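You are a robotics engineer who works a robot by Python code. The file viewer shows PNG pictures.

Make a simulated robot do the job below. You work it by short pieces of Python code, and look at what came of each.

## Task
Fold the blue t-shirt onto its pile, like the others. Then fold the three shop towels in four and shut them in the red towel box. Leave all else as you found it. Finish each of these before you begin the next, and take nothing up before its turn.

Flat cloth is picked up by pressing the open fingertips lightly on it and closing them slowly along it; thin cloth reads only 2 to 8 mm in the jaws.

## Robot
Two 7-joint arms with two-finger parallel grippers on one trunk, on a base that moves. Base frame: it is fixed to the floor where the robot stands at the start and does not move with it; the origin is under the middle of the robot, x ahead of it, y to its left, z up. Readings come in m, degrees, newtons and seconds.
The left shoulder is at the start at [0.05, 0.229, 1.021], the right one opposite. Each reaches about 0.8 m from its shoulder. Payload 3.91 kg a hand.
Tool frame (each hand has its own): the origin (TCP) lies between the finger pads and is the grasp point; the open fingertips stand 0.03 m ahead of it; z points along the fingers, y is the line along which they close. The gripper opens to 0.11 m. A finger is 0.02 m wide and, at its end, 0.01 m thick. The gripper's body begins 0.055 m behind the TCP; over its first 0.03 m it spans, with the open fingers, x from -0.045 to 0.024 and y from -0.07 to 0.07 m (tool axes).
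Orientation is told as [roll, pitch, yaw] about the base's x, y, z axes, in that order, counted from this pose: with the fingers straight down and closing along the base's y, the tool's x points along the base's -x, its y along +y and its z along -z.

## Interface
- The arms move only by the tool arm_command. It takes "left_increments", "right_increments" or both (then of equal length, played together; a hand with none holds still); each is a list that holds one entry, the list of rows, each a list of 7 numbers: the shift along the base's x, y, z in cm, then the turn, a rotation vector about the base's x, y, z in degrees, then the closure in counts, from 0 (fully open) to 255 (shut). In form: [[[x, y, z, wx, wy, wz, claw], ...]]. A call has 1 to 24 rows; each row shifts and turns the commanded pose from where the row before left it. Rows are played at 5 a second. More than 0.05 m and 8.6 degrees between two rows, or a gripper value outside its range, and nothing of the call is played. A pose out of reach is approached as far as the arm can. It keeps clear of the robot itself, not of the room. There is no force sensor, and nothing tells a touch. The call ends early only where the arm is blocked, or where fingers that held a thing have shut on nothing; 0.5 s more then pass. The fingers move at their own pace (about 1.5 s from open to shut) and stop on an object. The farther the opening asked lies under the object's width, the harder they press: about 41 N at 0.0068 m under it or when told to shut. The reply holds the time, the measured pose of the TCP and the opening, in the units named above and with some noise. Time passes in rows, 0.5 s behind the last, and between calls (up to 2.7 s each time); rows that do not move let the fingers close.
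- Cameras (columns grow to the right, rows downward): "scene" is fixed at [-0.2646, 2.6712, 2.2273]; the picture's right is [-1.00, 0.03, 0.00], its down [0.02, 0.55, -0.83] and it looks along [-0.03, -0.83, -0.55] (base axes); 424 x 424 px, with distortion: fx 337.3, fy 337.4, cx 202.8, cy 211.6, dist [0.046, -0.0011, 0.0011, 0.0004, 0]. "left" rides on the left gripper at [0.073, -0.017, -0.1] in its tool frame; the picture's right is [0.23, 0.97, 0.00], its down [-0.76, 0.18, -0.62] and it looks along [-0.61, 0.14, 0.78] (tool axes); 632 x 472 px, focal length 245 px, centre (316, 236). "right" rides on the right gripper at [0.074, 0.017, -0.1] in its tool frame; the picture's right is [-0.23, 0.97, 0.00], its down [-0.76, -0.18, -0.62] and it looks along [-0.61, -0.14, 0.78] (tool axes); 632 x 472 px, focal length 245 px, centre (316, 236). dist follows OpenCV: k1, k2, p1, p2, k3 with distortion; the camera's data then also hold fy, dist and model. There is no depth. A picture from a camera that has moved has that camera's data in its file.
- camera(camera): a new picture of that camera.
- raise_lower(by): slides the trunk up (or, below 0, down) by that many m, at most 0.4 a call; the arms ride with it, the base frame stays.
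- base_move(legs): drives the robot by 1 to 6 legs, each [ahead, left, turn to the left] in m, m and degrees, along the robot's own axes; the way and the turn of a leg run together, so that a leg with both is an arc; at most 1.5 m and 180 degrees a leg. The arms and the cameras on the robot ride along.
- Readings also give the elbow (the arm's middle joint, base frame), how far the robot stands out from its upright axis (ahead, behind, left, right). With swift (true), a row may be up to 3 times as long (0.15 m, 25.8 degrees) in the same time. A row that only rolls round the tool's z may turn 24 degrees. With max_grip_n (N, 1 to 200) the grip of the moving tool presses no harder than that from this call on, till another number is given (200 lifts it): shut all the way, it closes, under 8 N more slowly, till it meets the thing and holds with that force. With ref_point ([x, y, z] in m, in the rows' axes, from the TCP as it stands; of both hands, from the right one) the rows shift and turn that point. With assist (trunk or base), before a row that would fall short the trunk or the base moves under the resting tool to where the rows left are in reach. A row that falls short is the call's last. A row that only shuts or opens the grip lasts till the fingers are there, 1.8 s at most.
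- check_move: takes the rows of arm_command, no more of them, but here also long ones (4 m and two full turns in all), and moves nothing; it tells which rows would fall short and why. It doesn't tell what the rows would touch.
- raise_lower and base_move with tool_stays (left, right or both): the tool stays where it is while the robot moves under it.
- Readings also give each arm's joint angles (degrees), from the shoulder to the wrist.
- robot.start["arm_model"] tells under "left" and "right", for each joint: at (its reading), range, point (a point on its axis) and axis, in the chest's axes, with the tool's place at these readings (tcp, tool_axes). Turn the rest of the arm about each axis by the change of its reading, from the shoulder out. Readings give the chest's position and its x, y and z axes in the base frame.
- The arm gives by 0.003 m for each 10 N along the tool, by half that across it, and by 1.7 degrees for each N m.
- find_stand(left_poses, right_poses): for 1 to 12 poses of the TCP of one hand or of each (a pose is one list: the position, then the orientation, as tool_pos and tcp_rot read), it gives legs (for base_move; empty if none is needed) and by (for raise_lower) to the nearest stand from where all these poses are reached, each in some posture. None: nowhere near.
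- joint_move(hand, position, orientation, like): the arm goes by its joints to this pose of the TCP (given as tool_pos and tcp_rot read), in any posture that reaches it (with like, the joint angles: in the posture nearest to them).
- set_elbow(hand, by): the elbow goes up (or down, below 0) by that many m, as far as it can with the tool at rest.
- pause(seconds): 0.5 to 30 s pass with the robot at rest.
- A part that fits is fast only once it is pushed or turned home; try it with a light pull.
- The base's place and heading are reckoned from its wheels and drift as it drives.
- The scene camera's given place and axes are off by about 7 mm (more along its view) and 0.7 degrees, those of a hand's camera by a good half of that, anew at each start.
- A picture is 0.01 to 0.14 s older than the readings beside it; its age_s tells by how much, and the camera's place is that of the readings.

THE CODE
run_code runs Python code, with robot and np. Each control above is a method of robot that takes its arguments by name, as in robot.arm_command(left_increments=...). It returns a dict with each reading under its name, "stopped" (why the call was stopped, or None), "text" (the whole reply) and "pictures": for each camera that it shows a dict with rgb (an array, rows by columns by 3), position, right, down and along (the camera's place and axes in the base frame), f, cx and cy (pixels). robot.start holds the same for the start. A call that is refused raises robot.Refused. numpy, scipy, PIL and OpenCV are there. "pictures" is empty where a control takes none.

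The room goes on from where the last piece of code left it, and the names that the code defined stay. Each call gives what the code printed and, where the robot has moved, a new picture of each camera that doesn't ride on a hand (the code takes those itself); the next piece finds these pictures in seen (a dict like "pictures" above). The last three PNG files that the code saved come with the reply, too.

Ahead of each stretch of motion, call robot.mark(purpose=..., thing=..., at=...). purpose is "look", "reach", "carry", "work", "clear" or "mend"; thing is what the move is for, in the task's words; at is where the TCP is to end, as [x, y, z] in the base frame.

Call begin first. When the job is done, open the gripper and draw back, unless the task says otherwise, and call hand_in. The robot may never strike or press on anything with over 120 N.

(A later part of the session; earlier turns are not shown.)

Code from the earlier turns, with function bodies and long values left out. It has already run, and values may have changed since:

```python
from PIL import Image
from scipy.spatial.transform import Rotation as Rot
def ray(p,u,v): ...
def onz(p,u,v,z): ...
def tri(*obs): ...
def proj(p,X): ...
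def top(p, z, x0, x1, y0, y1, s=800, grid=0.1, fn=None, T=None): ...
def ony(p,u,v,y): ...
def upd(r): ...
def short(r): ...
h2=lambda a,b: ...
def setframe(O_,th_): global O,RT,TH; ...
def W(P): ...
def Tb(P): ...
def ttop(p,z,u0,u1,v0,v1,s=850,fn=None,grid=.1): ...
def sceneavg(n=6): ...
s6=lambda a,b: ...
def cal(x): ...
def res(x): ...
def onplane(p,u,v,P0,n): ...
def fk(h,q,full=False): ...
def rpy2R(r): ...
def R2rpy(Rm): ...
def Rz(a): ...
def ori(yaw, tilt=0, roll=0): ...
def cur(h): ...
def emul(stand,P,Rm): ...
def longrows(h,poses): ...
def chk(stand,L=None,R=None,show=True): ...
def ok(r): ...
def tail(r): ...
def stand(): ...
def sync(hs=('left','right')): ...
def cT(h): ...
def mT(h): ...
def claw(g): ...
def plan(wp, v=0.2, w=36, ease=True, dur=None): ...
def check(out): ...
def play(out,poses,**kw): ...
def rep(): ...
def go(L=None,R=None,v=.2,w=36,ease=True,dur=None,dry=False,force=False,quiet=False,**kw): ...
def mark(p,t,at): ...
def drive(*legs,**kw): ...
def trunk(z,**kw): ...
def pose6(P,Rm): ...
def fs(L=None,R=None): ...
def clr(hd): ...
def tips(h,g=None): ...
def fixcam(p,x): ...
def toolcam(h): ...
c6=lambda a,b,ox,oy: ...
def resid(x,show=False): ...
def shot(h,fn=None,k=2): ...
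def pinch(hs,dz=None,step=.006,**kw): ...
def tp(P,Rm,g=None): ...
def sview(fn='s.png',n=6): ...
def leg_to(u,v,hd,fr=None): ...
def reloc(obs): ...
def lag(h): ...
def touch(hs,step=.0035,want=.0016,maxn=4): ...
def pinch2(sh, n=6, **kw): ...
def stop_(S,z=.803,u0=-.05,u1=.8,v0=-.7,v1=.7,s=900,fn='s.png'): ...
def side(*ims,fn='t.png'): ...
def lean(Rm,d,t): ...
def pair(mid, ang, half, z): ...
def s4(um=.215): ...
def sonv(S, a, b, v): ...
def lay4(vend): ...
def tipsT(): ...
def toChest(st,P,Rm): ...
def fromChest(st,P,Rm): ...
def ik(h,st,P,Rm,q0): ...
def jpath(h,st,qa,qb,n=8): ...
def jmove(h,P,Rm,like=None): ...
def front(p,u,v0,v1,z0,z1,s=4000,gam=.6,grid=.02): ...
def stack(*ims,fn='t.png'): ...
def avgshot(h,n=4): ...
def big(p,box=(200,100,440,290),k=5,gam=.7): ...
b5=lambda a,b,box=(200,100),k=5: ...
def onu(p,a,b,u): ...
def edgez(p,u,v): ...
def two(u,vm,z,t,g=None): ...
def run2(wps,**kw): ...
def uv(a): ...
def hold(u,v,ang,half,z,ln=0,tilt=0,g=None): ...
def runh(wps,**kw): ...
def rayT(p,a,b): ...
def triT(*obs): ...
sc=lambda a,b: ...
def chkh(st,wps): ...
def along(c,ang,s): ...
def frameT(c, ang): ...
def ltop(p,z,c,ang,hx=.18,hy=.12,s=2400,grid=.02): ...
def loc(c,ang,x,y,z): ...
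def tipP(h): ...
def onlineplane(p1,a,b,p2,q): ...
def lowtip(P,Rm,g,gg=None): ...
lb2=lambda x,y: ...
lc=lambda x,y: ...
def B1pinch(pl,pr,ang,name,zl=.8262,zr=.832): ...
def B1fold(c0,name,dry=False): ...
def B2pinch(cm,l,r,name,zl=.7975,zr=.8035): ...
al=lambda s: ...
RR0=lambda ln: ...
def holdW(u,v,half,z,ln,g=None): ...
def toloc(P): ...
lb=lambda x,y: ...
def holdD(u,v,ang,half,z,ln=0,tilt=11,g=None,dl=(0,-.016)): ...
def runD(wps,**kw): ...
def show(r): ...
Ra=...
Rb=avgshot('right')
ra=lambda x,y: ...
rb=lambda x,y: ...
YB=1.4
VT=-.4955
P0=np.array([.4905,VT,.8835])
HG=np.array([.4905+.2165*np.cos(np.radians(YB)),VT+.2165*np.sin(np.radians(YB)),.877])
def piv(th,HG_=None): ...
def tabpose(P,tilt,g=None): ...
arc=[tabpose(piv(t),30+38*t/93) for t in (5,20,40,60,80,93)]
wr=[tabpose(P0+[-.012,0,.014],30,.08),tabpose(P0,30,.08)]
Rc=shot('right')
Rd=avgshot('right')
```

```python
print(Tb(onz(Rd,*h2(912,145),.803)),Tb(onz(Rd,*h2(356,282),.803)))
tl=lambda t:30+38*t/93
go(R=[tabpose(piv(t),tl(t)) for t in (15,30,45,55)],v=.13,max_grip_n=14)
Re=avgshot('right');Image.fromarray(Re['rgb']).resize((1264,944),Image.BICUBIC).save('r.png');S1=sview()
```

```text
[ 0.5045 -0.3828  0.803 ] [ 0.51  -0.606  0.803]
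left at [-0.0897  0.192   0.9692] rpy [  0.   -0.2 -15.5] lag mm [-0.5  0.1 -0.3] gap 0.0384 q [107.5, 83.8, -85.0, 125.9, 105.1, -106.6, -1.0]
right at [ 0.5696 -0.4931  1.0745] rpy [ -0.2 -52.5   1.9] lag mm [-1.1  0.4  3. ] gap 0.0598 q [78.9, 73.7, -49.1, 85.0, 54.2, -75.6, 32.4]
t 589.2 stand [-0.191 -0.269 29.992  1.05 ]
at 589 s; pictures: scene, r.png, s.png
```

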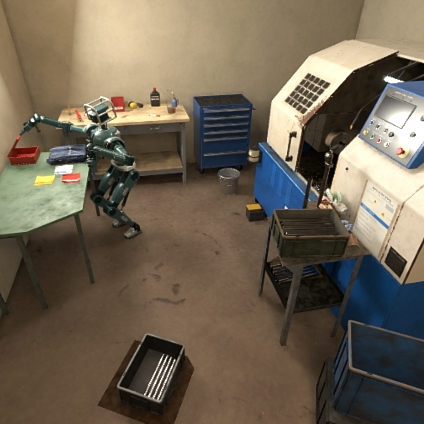

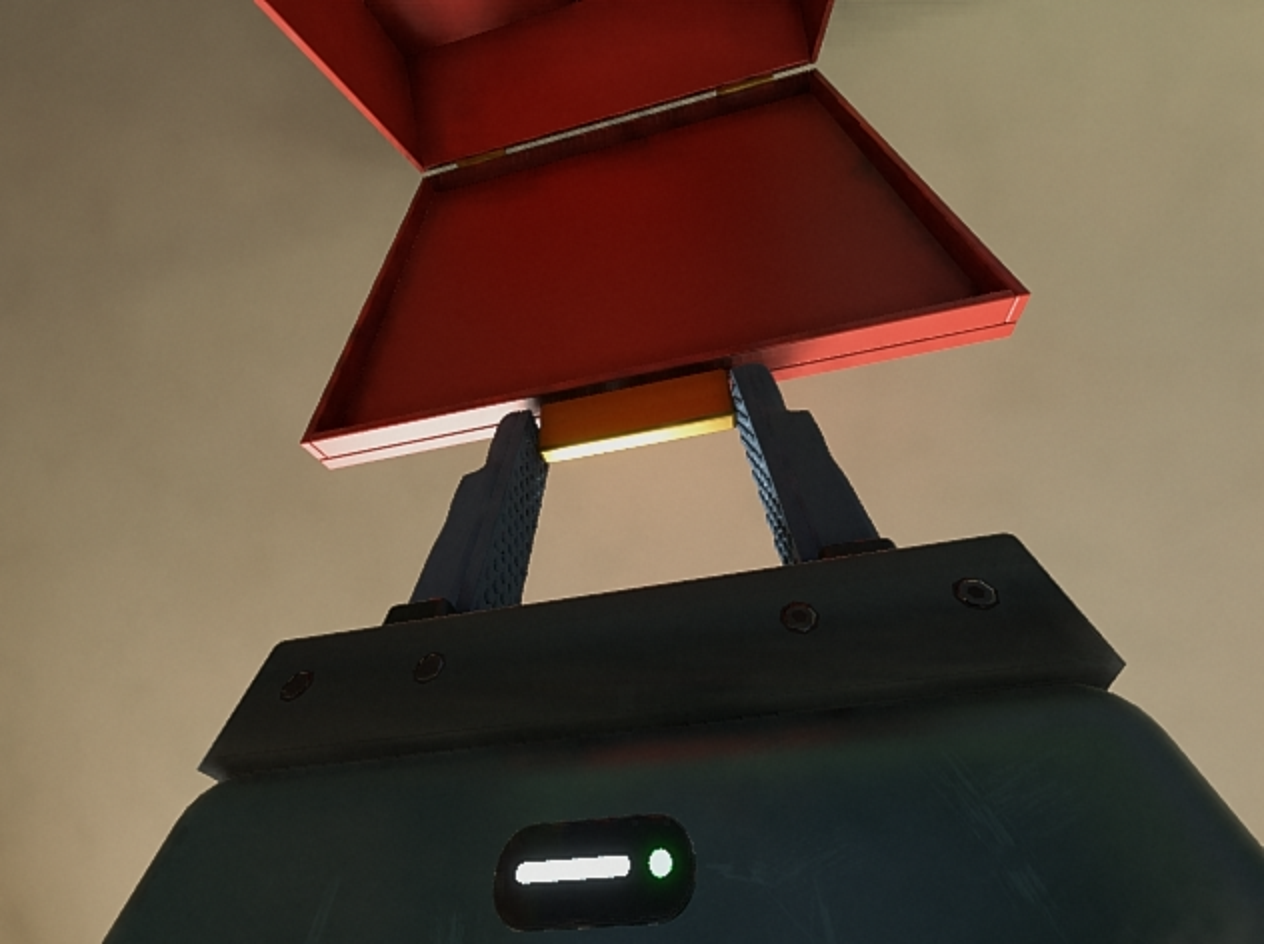

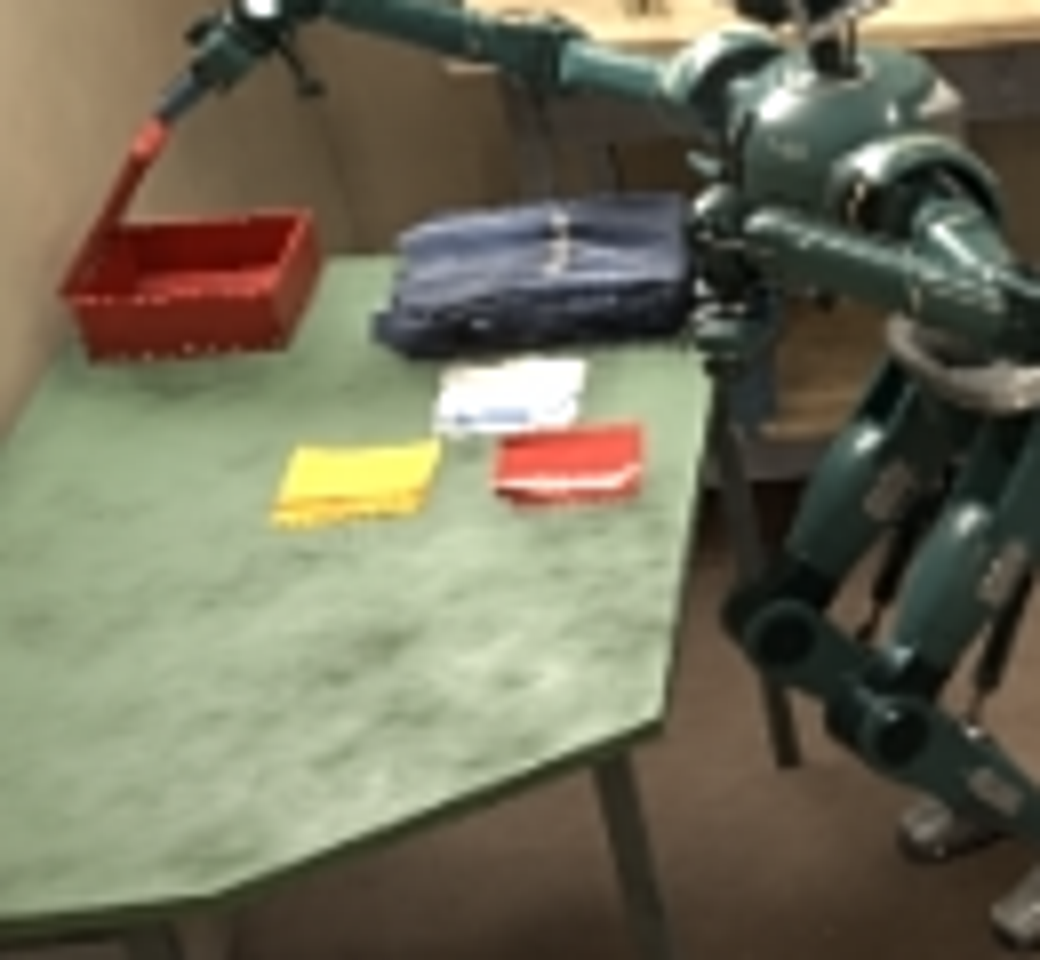

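```python
print(Tb(onz(Re,*h2(815,67),.877)),Tb(onz(Re,*h2(424,175),.877)))
def piv2(th,dr):
    P=piv(th);d=P-HG;return P+dr*d/np.linalg.norm(d)
go(R=[tabpose(piv2(t,dr),tl(t)) for t,dr in ((68,.003),(80,.0035),(91,.0035))],v=.1)
Re=avgshot('right');Image.fromarray(Re['rgb']).resize((1264,944),Image.BICUBIC).save('r.png')
S1=sceneavg(6);Image.fromarray(S1['rgb']).crop((0,110,70,180)).resize((980,980),Image.BICUBIC).save('s.png')
```

```text
[ 0.7207 -0.374   0.877 ] [ 0.7265 -0.602   0.877 ]
left at [-0.0901  0.1919  0.9692] rpy [  0.   -0.3 -15.5] lag mm [-0.9  0.  -0.3] gap 0.0384 q [107.5, 83.8, -85.0, 125.9, 105.1, -106.6, -1.0]
right at [ 0.6946 -0.4901  1.1123] rpy [  0.5 -68.    1.2] lag mm [-2.5  0.3  6.9] gap 0.0598 q [86.9, 54.5, -48.0, 49.4, 42.6, -51.7, 17.3]
t 591.2 stand [-0.192 -0.269 29.984  1.05 ]
at 591 s; pictures: scene, r.png, s.png
```

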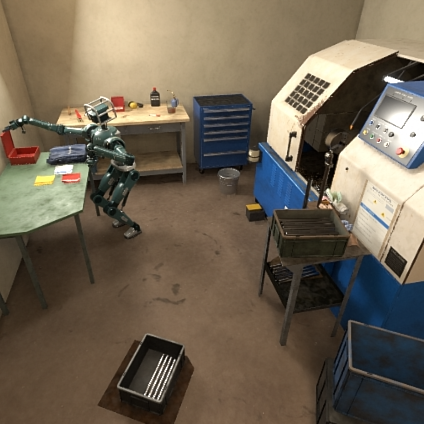

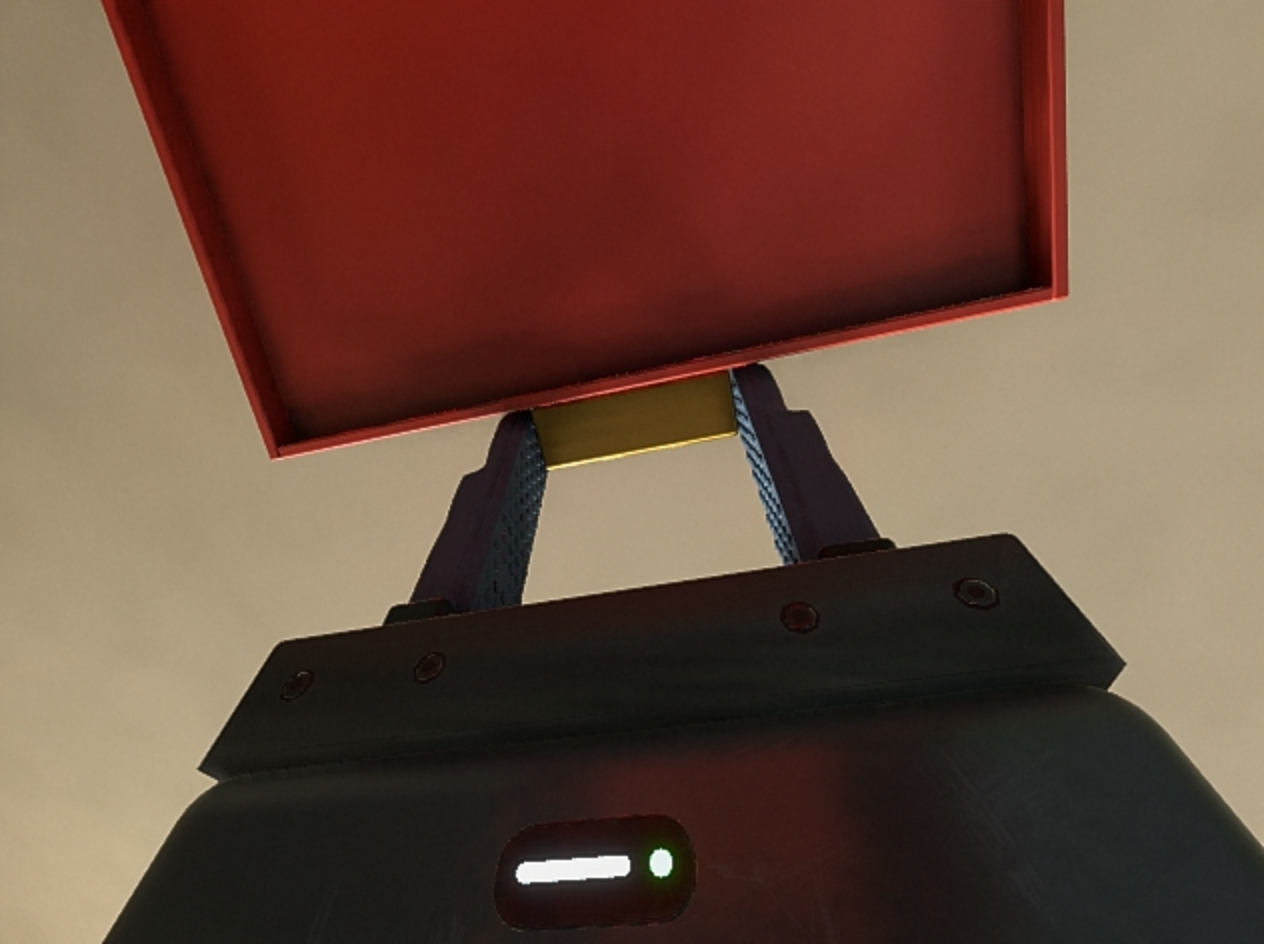

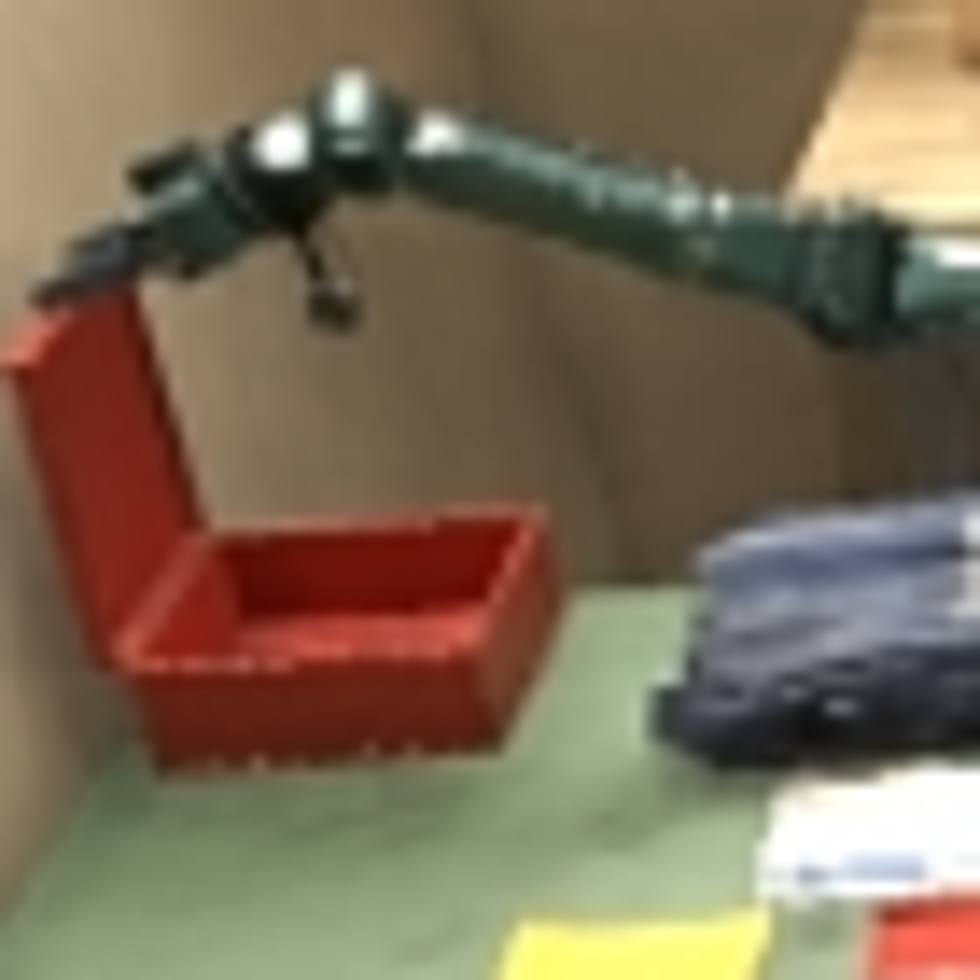

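```python
for p,q in [(Rb,(10,218)),(Rb,(90,194)),(Rb,(160,174)),(Rd,(5,139)),(Rd,(70,120))]: print(Tb(onz(p,*h2(*q),0)))
P=mT('right')[0];go(R=[(P+[.004,0,.002],None,None)],v=.05)
```

```text
[ 0.801  -1.7383  0.    ]
[ 0.802  -1.5457  0.    ]
[ 0.8043 -1.3871  0.    ]
[ 0.7974 -1.5463  0.    ]
[ 0.7963 -1.4135  0.    ]
left at [-0.0892  0.1919  0.9696] rpy [  0.   -0.2 -15.4] lag mm [0.  0.  0.1] gap 0.0384 q [107.5, 83.8, -85.0, 125.9, 105.2, -106.7, -1.0]
right at [ 0.6986 -0.4902  1.113 ] rpy [  0.5 -67.1   1.2] lag mm [-0.  -0.1 -1.3] gap 0.0598 q [88.3, 53.3, -48.0, 46.9, 42.8, -52.2, 15.6]
t 591.8 stand [-0.191 -0.269 29.992  1.05 ]
at 592 s; pictures: scene
```

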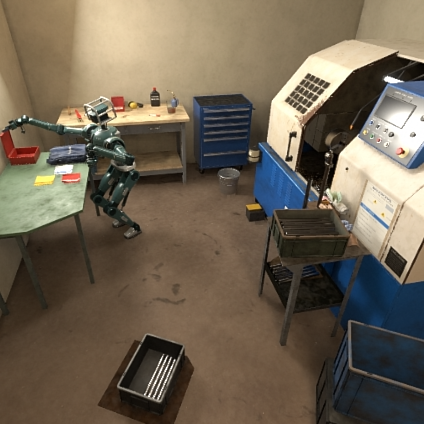

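```python
P=cT('right')[0]
w1=[(P+[.028,.0007,-.001],ori(YB,68),None)]
w2=[(None,None,.08),(P+[-.02,0,.012],ori(YB,66),.08)]
if go(R=w1+w2,dry=True):
    go(R=w1,v=.06)
    mark('clear','red towel box lid',tuple(w2[-1][0]))
    go(R=w2,v=.08,dur=[.6,0],max_grip_n=200)
    Re=avgshot('right');Image.fromarray(Re['rgb']).resize((1264,944),Image.BICUBIC).save('r.png')
    S1=sceneavg(6);Image.fromarray(S1['rgb']).crop((0,110,70,180)).resize((980,980),Image.BICUBIC).save('s.png')
```

```text
left at [-0.0891  0.1917  0.9697] rpy [  0.   -0.2 -15.5] lag mm [ 0.1 -0.2  0.2] gap 0.0384 q [107.5, 83.8, -85.0, 125.9, 105.1, -106.6, -1.0]
right at [ 0.7263 -0.4901  1.1134] rpy [  0.2 -67.8   1.3] lag mm [-0.2 -0.7  0.1] gap 0.0598 q [94.4, 45.1, -47.7, 28.5, 43.5, -45.2, 6.1]
t 593.2 stand [-0.191 -0.269 29.984  1.05 ]
left at [-0.0893  0.1919  0.9695] rpy [  0.   -0.2 -15.5] lag mm [-0.1  0.   0. ] gap 0.0384 q [107.7, 83.7, -84.8, 125.8, 105.4, -106.9, -0.9]
right at [ 0.6782 -0.4905  1.1267] rpy [ -0.6 -66.    2.1] lag mm [-0.4 -0.4  0.4] gap 0.0796 q [89.6, 56.6, -50.5, 53.6, 44.0, -57.2, 18.6]
t 596.0 stand [-0.191 -0.269 29.988  1.048]
at 596 s; pictures: scene, r.png, s.png
```

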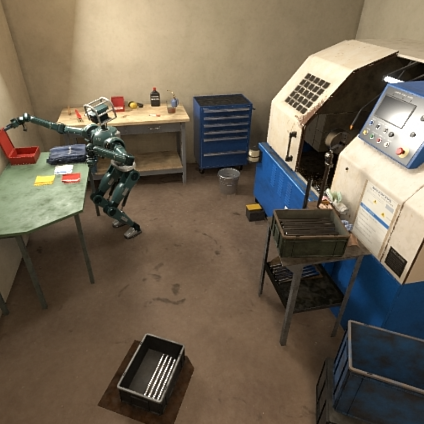

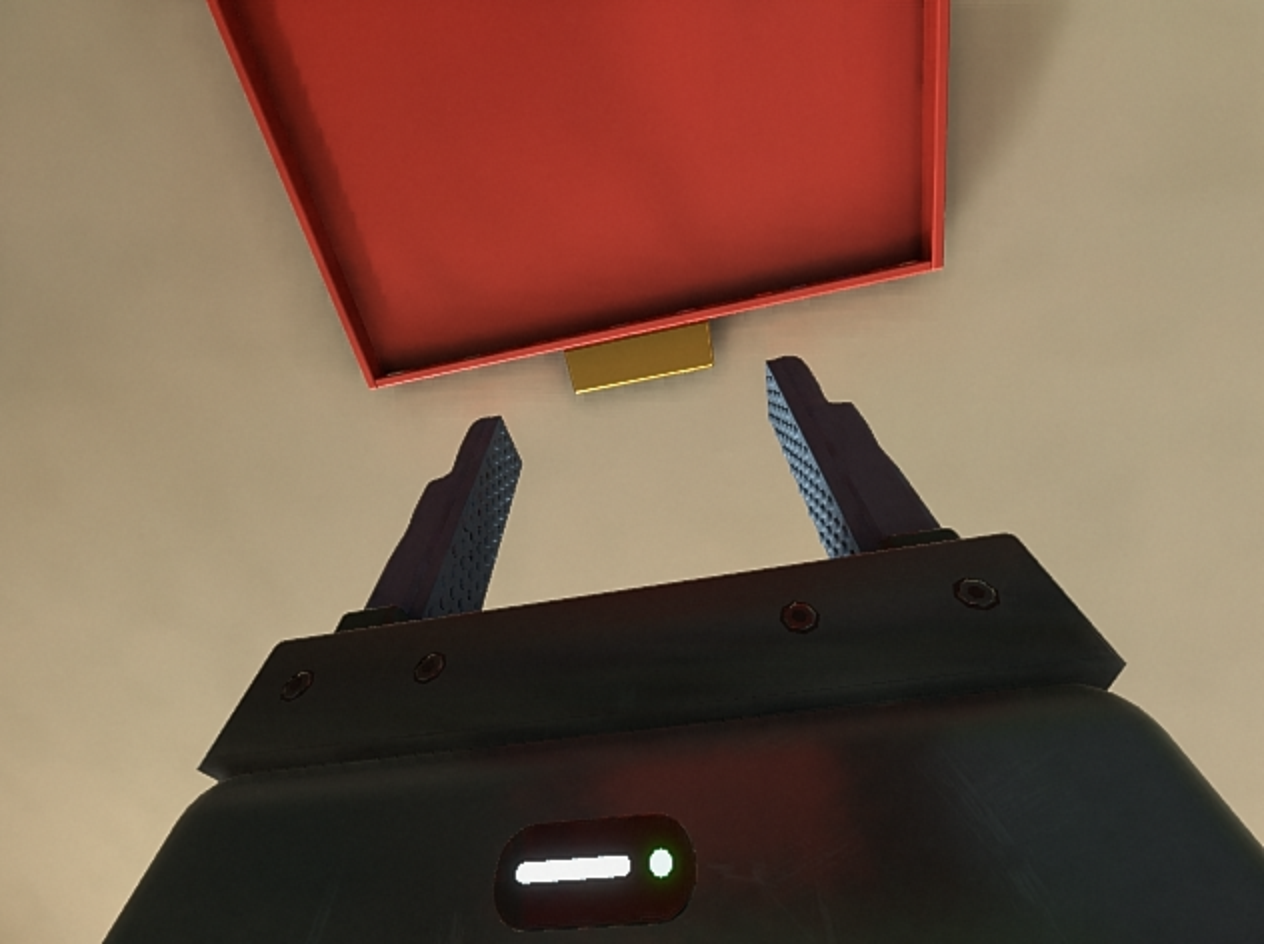

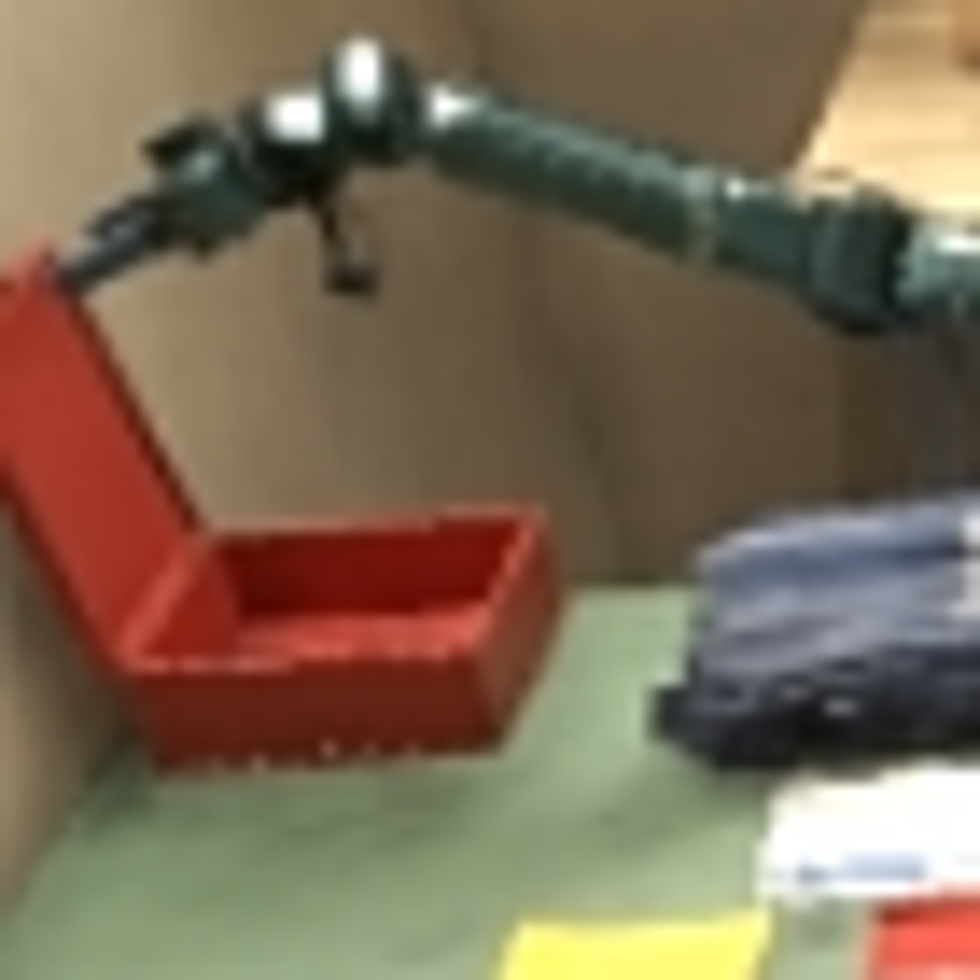

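```python
w1=[tp((.61,-.47,1.07),ori(3,40),.06),tp((.545,-.45,1.01),ori(8,18),.05)]
w2=[tp((.36,-.25,1.0),ori(50,8),.048),tp((.10,-.04,.89),ori(90),.048)]
if go(R=w1+w2,dry=True):
    mark('reach','red shop towel',(.09,-.03,.84))
    go(R=w1,v=.22,w=42,quiet=True)
    RB=avgshot('right')
    go(R=w2,v=.25,w=45)
    Ra=avgshot('right')
    side(ttop(RB,.876,.46,.76,-.65,-.33,s=1800,grid=.02),ttop(RB,.808,.46,.76,-.65,-.33,s=1800,grid=.02),fn='b.png')
    side(big(Ra,(160,60,480,290),k=2),ttop(Ra,.808,.02,.26,-.14,.1,s=2400,grid=.02))
```

```text
left at [-0.0892  0.1919  0.9696] rpy [  0.   -0.2 -15.5] lag mm [0.  0.  0.1] gap 0.0384 q [107.5, 83.8, -84.9, 125.9, 105.2, -106.7, -1.0]
right at [ 0.1005 -0.0394  0.9209] rpy [ 0.1  0.  89.9] lag mm [0.5 0.6 0.9] gap 0.049 q [94.5, 6.7, -83.5, 98.4, 95.6, -96.3, 32.3]
t 601.8 stand [-0.191 -0.269 29.988  1.05 ]
at 602 s; pictures: scene, b.png, t.png
```

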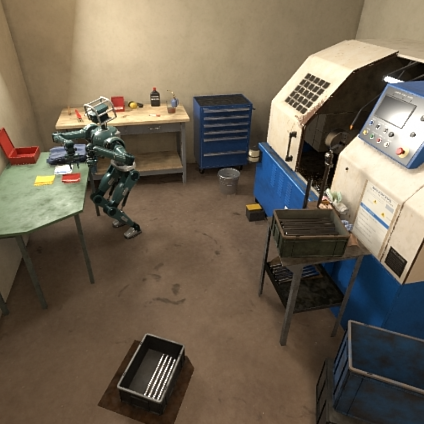

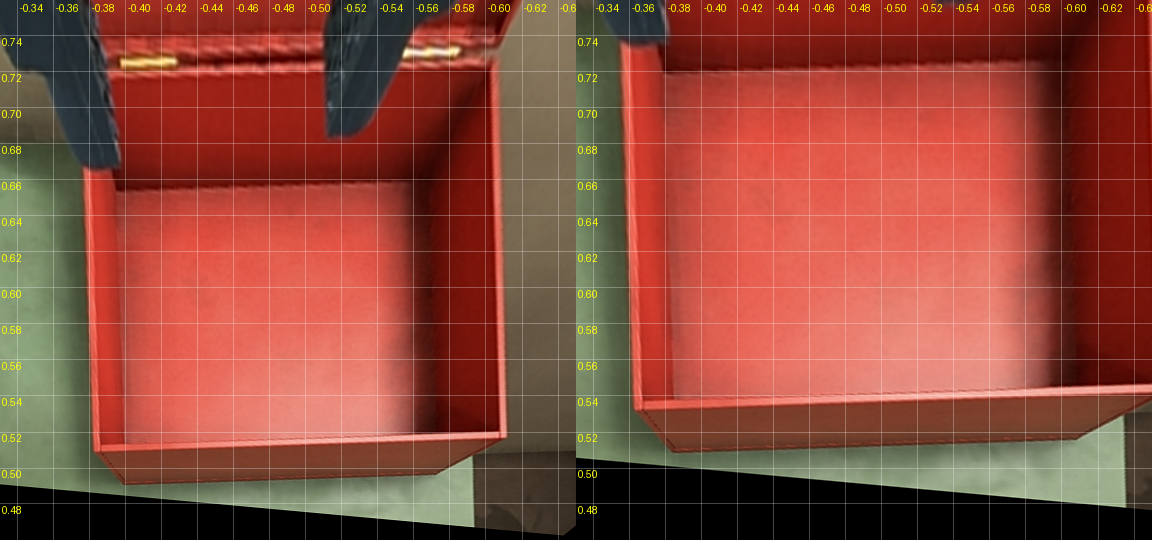

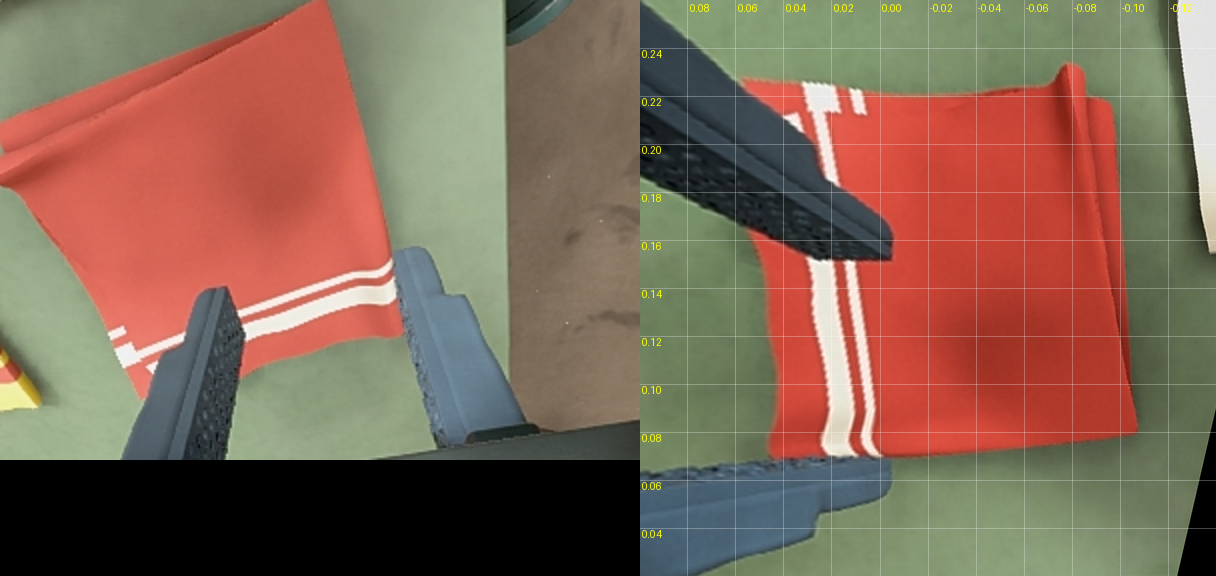

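```python
def edgepinch(P,yaw,g=.048,zt=.8045):
    R=lean(ori(yaw),yaw-90,5);d=uv(yaw-90)
    c=np.array([P[0],P[1],0])+(g/2-.003)*d
    go(R=[tp(c+[0,0,.835],R,g),tp(c+[0,0,zt],R,g)],v=[.14,.05],quiet=True)
    touch(['right'],step=.0025,want=.002)
    A=shot('right')
    pinch2({'right':(g/2-.005)*d},n=6)
    B=avgshot('right');side(big(A,k=3),big(B,k=3),fn='a.png')
mark('reach','red shop towel',(.093,-.03,.835))
edgepinch((.072,-.031),93)
```

```text
{'right': (np.float64(0.8334), np.float64(3.0))}
left at [-0.0896  0.1919  0.9696] rpy [  0.   -0.2 -15.4] lag mm [-0.4 -0.   0.1] gap 0.0384 q [107.8, 83.6, -84.7, 125.7, 105.5, -107.0, -0.9]
right at [ 0.1091 -0.0286  0.8334] rpy [-5.1 -0.2 93. ] lag mm [-0.3  0.4  3. ] gap 0.0092 q [89.0, 4.8, -93.4, 97.7, 84.1, -89.0, 30.2]
t 606.1 stand [-0.191 -0.269 29.988  1.047]
at 606 s; pictures: scene, a.png
```

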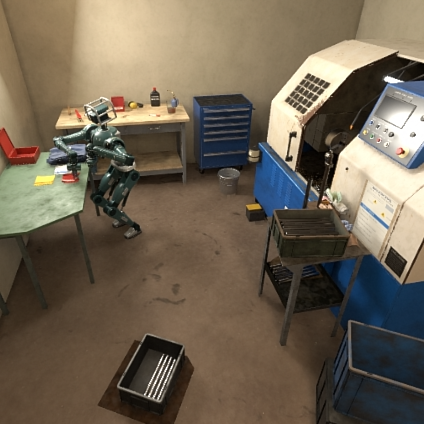

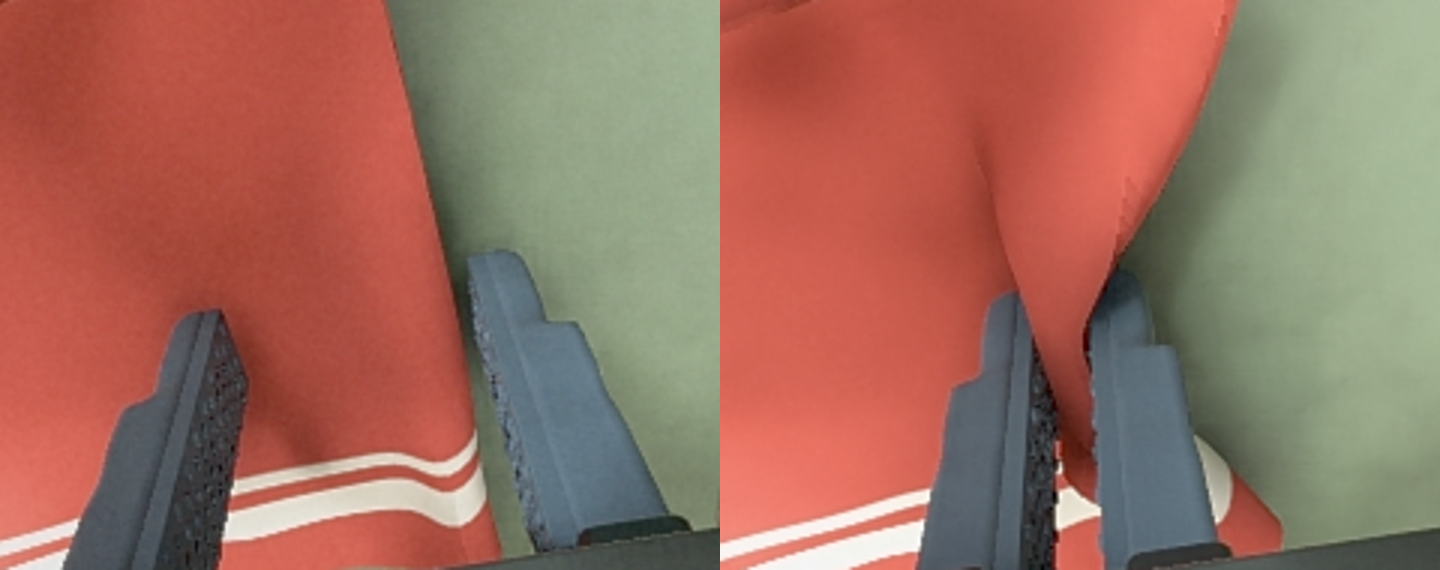

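```python
import inspect
rep()
```

```text
left at [-0.0896  0.1919  0.9696] rpy [  0.   -0.2 -15.4] lag mm [-0.4 -0.   0.1] gap 0.0384 q [107.8, 83.6, -84.7, 125.7, 105.5, -107.0, -0.9]
right at [ 0.1091 -0.0286  0.8334] rpy [-5.1 -0.2 93. ] lag mm [-0.3  0.4  3. ] gap 0.0092 q [89.0, 4.8, -93.4, 97.7, 84.1, -89.0, 30.2]
t 606.1 stand [-0.191 -0.269 29.988  1.047]
at 606 s; pictures: none, as the robot has not moved
```

```python
mark('carry','red shop towel',(0.61,-0.5,0.85))
p,Rm=cT('right')
go(R=[(p+[0.012,0,.05],Rm,0)],v=.07)
A=avgshot('right');B=avgshot('left')
side(big(A,box=(100,40,540,400),k=2),big(B,box=(100,40,540,400),k=2),fn='a.png')
```

```text
left at [-0.0893  0.192   0.9695] rpy [  0.   -0.2 -15.5] lag mm [-0.1  0.1  0. ] gap 0.0384 q [107.5, 83.8, -84.9, 125.9, 105.2, -106.6, -1.0]
right at [ 0.1218 -0.0295  0.8814] rpy [-5.1 -0.1 93. ] lag mm [ 0.4 -0.5  1. ] gap 0.0088 q [93.6, 6.0, -89.8, 96.9, 89.1, -92.4, 27.8]
t 607.5 stand [-0.191 -0.269 29.988  1.05 ]
at 608 s; pictures: scene, a.png
```

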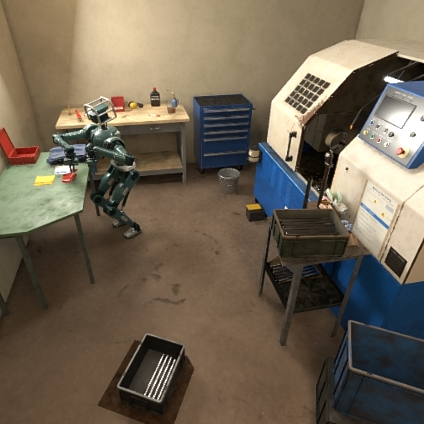

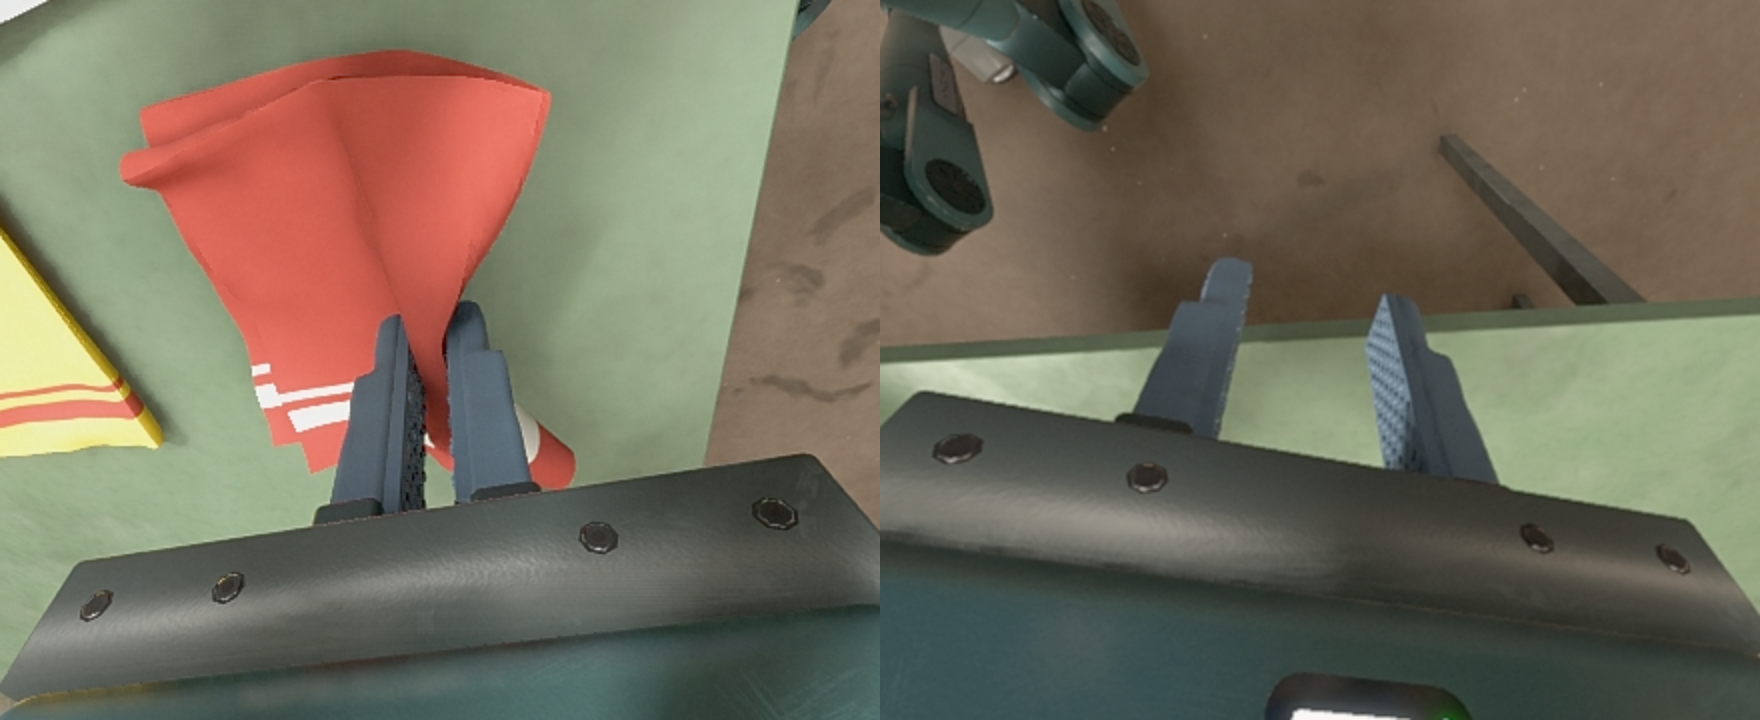

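```python
side(big(B,box=(0,0,632,472),k=2),fn='b.png')
side(big(A,box=(200,170,420,310),k=6),fn='a.png')
```

```text
at 608 s; pictures: b.png, a.png
```

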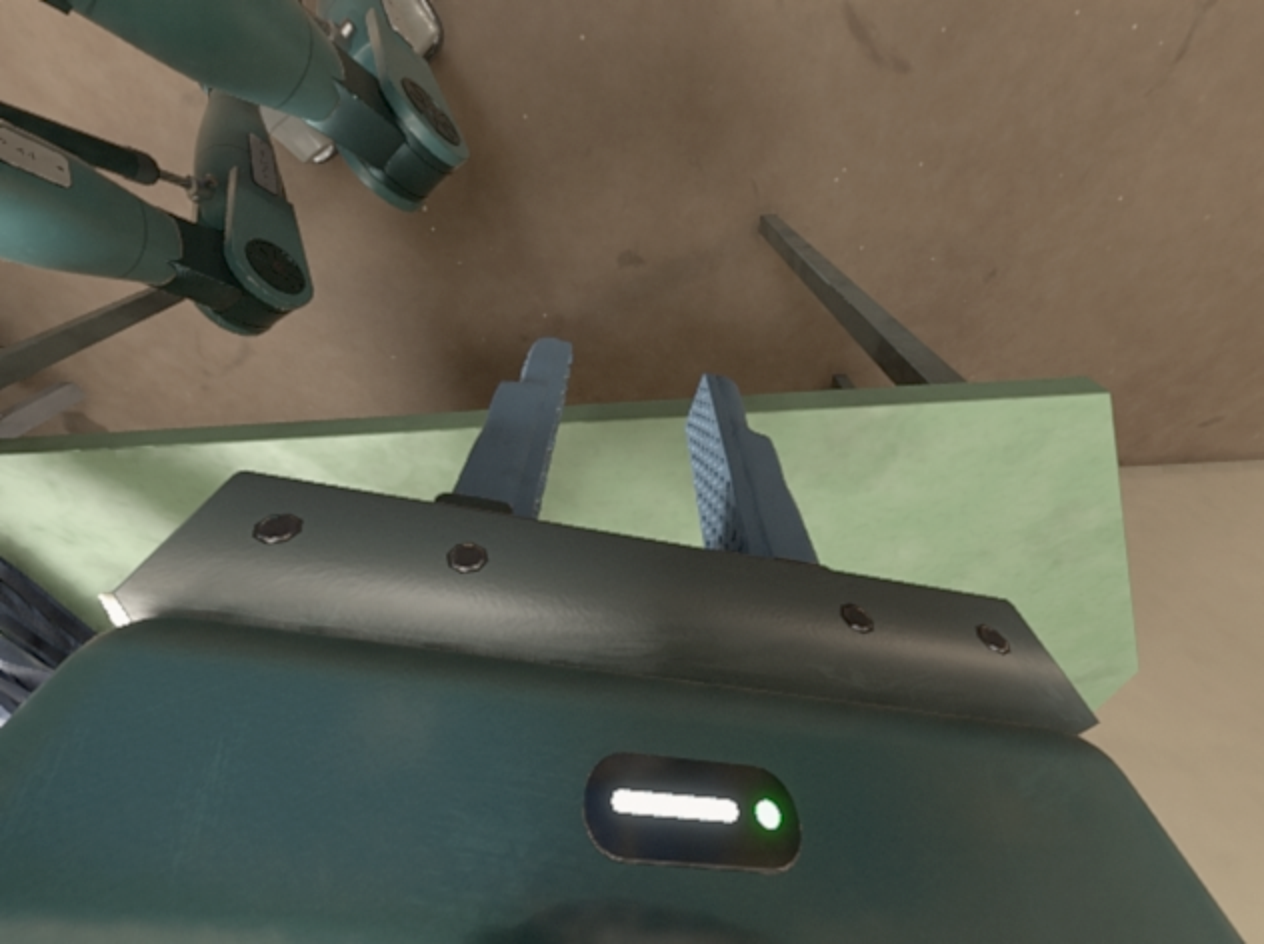

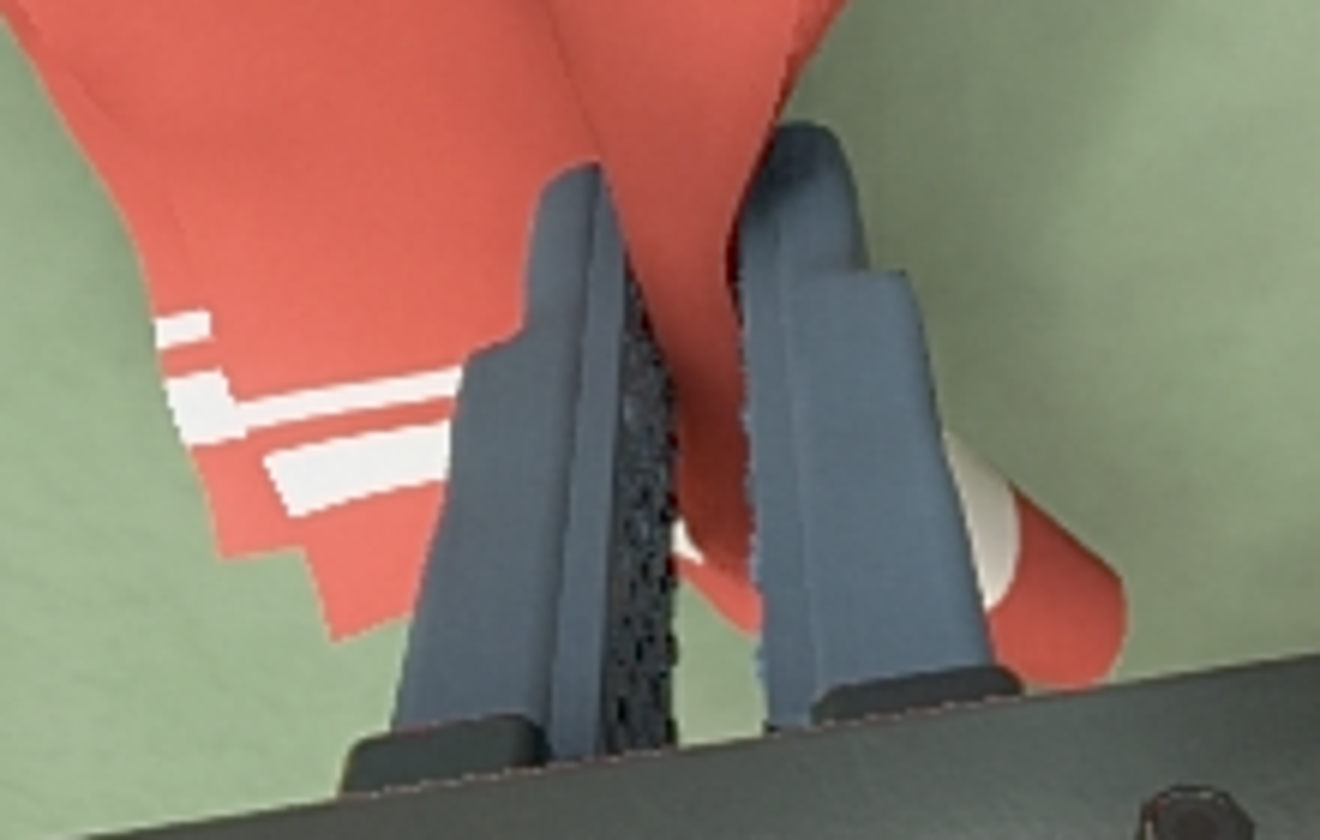

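```python
p,Rm=cT('right')
go(R=[(p+[0.045,0,.075],ori(93),0)],v=.08)
A=avgshot('right')
side(big(A,box=(100,40,540,400),k=3),fn='a.png')
sview()
```

```text
left at [-0.0893  0.192   0.9696] rpy [  0.   -0.2 -15.5] lag mm [-0.1  0.1  0.1] gap 0.0384 q [107.5, 83.8, -84.9, 125.9, 105.2, -106.7, -1.0]
right at [ 0.1666 -0.0289  0.9559] rpy [ 0.  -0.1 93. ] lag mm [0.3 0.2 0.5] gap 0.0088 q [98.0, 9.0, -82.3, 87.4, 97.5, -99.2, 16.5]
t 609.9 stand [-0.191 -0.269 29.988  1.05 ]
at 612 s; pictures: scene, a.png, s.png
```

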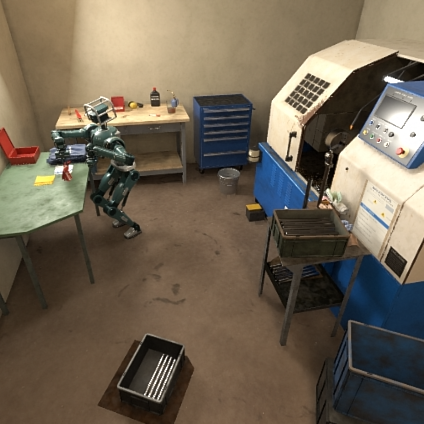

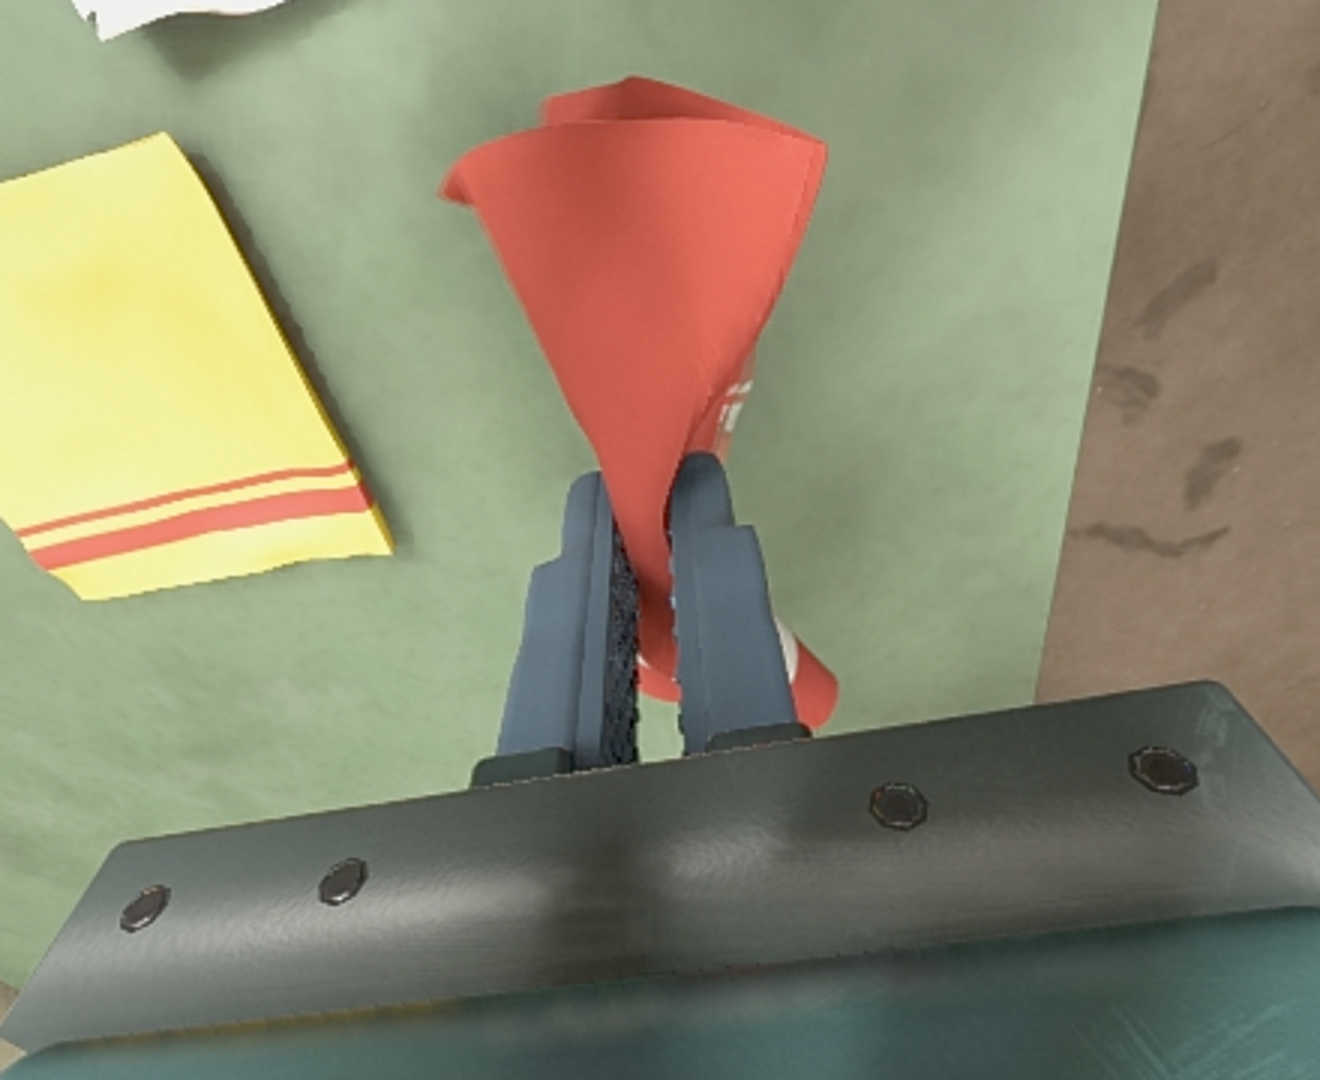

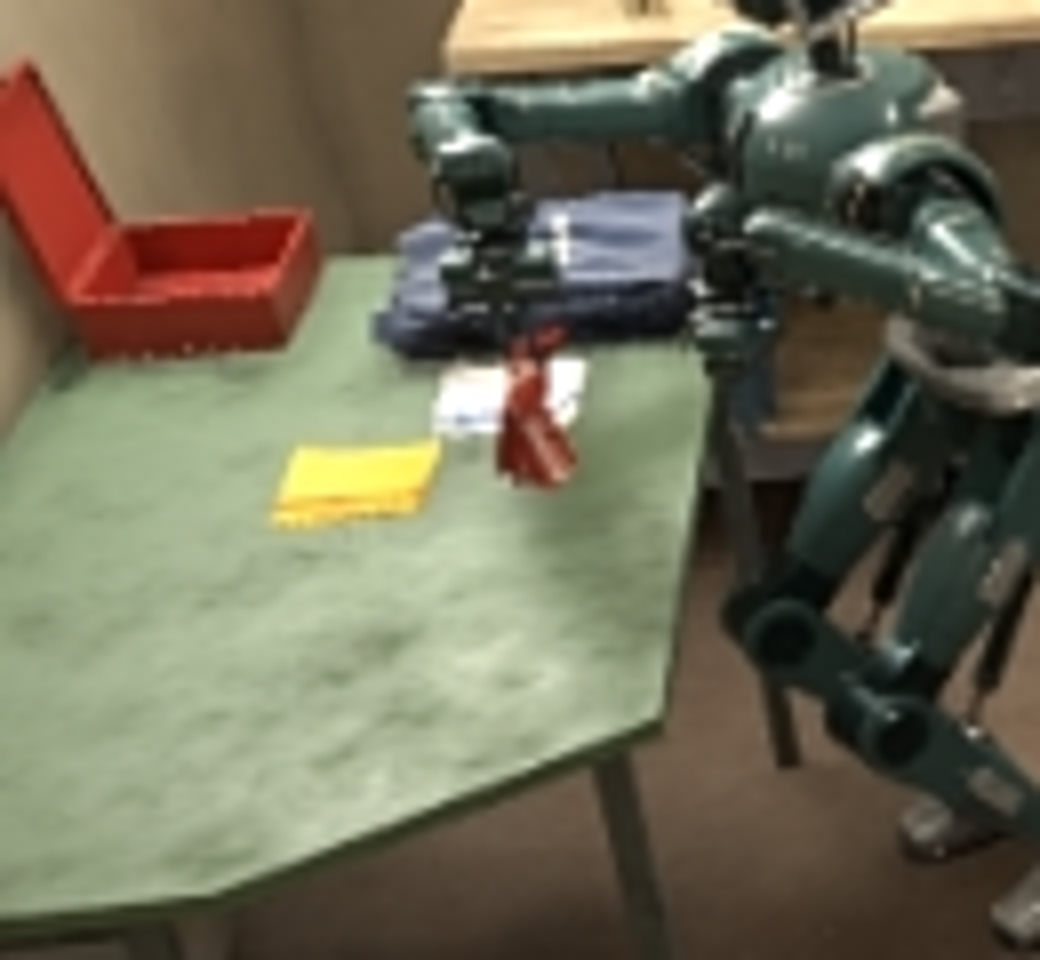

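```python
for tlt in (0,6,10,14):
    Rb=ori(1.5,tlt)
    wps=[tp((0.25,-0.12,1.02),ori(70,0),0),tp((0.45,-0.45,1.05),ori(20,tlt+8),0),tp((0.58,-0.66,1.02),ori(1.5,tlt+8),0),tp((0.612,-0.6,0.955),ori(1.5,tlt+4),0),tp((0.612,-0.49,0.86),Rb,0),tp((0.612,-0.45,0.815),Rb,0)]
    print(tlt,go(R=wps,dry=True))
```

```text
CHECK 29 right hand would fall short: row 10, 11, 12, 13, 14, 15 (row 10: the arm is stretched; short by 0.04 m and 3.0 degrees; no clear posture reaches the last pose from here; it does with the base 0.1 m ahead and 0.0 to the left; it does with the tool turned by [7.0, -29.0, 0.0] degrees about the base axes; with assist the robot looks for a place from which the rows are in reach)
0 False
CHECK 29 right hand would fall short: row 10, 11, 12, 13, 14, 15 (row 10: the arm is stretched; short by 0.008 m and 1.0 degrees; no clear posture reaches the last pose from here; it does with the base 0.1 m ahead and 0.0 to the left; it does with the tool turned by [26.0, -15.0, 2.0] degrees about the base axes; with assist the robot looks for a place from which the rows are in reach)
6 False
CHECK 29 right hand would fall short: row 11, 12 (row 11: joint 4 at its end (1 is at the shoulder); short by 0.031 m and 2.0 degrees; another posture of the arm reaches the last pose; with assist the robot looks for a place from which the rows are in reach)
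10 False
14 True
at 612 s; pictures: scene
```

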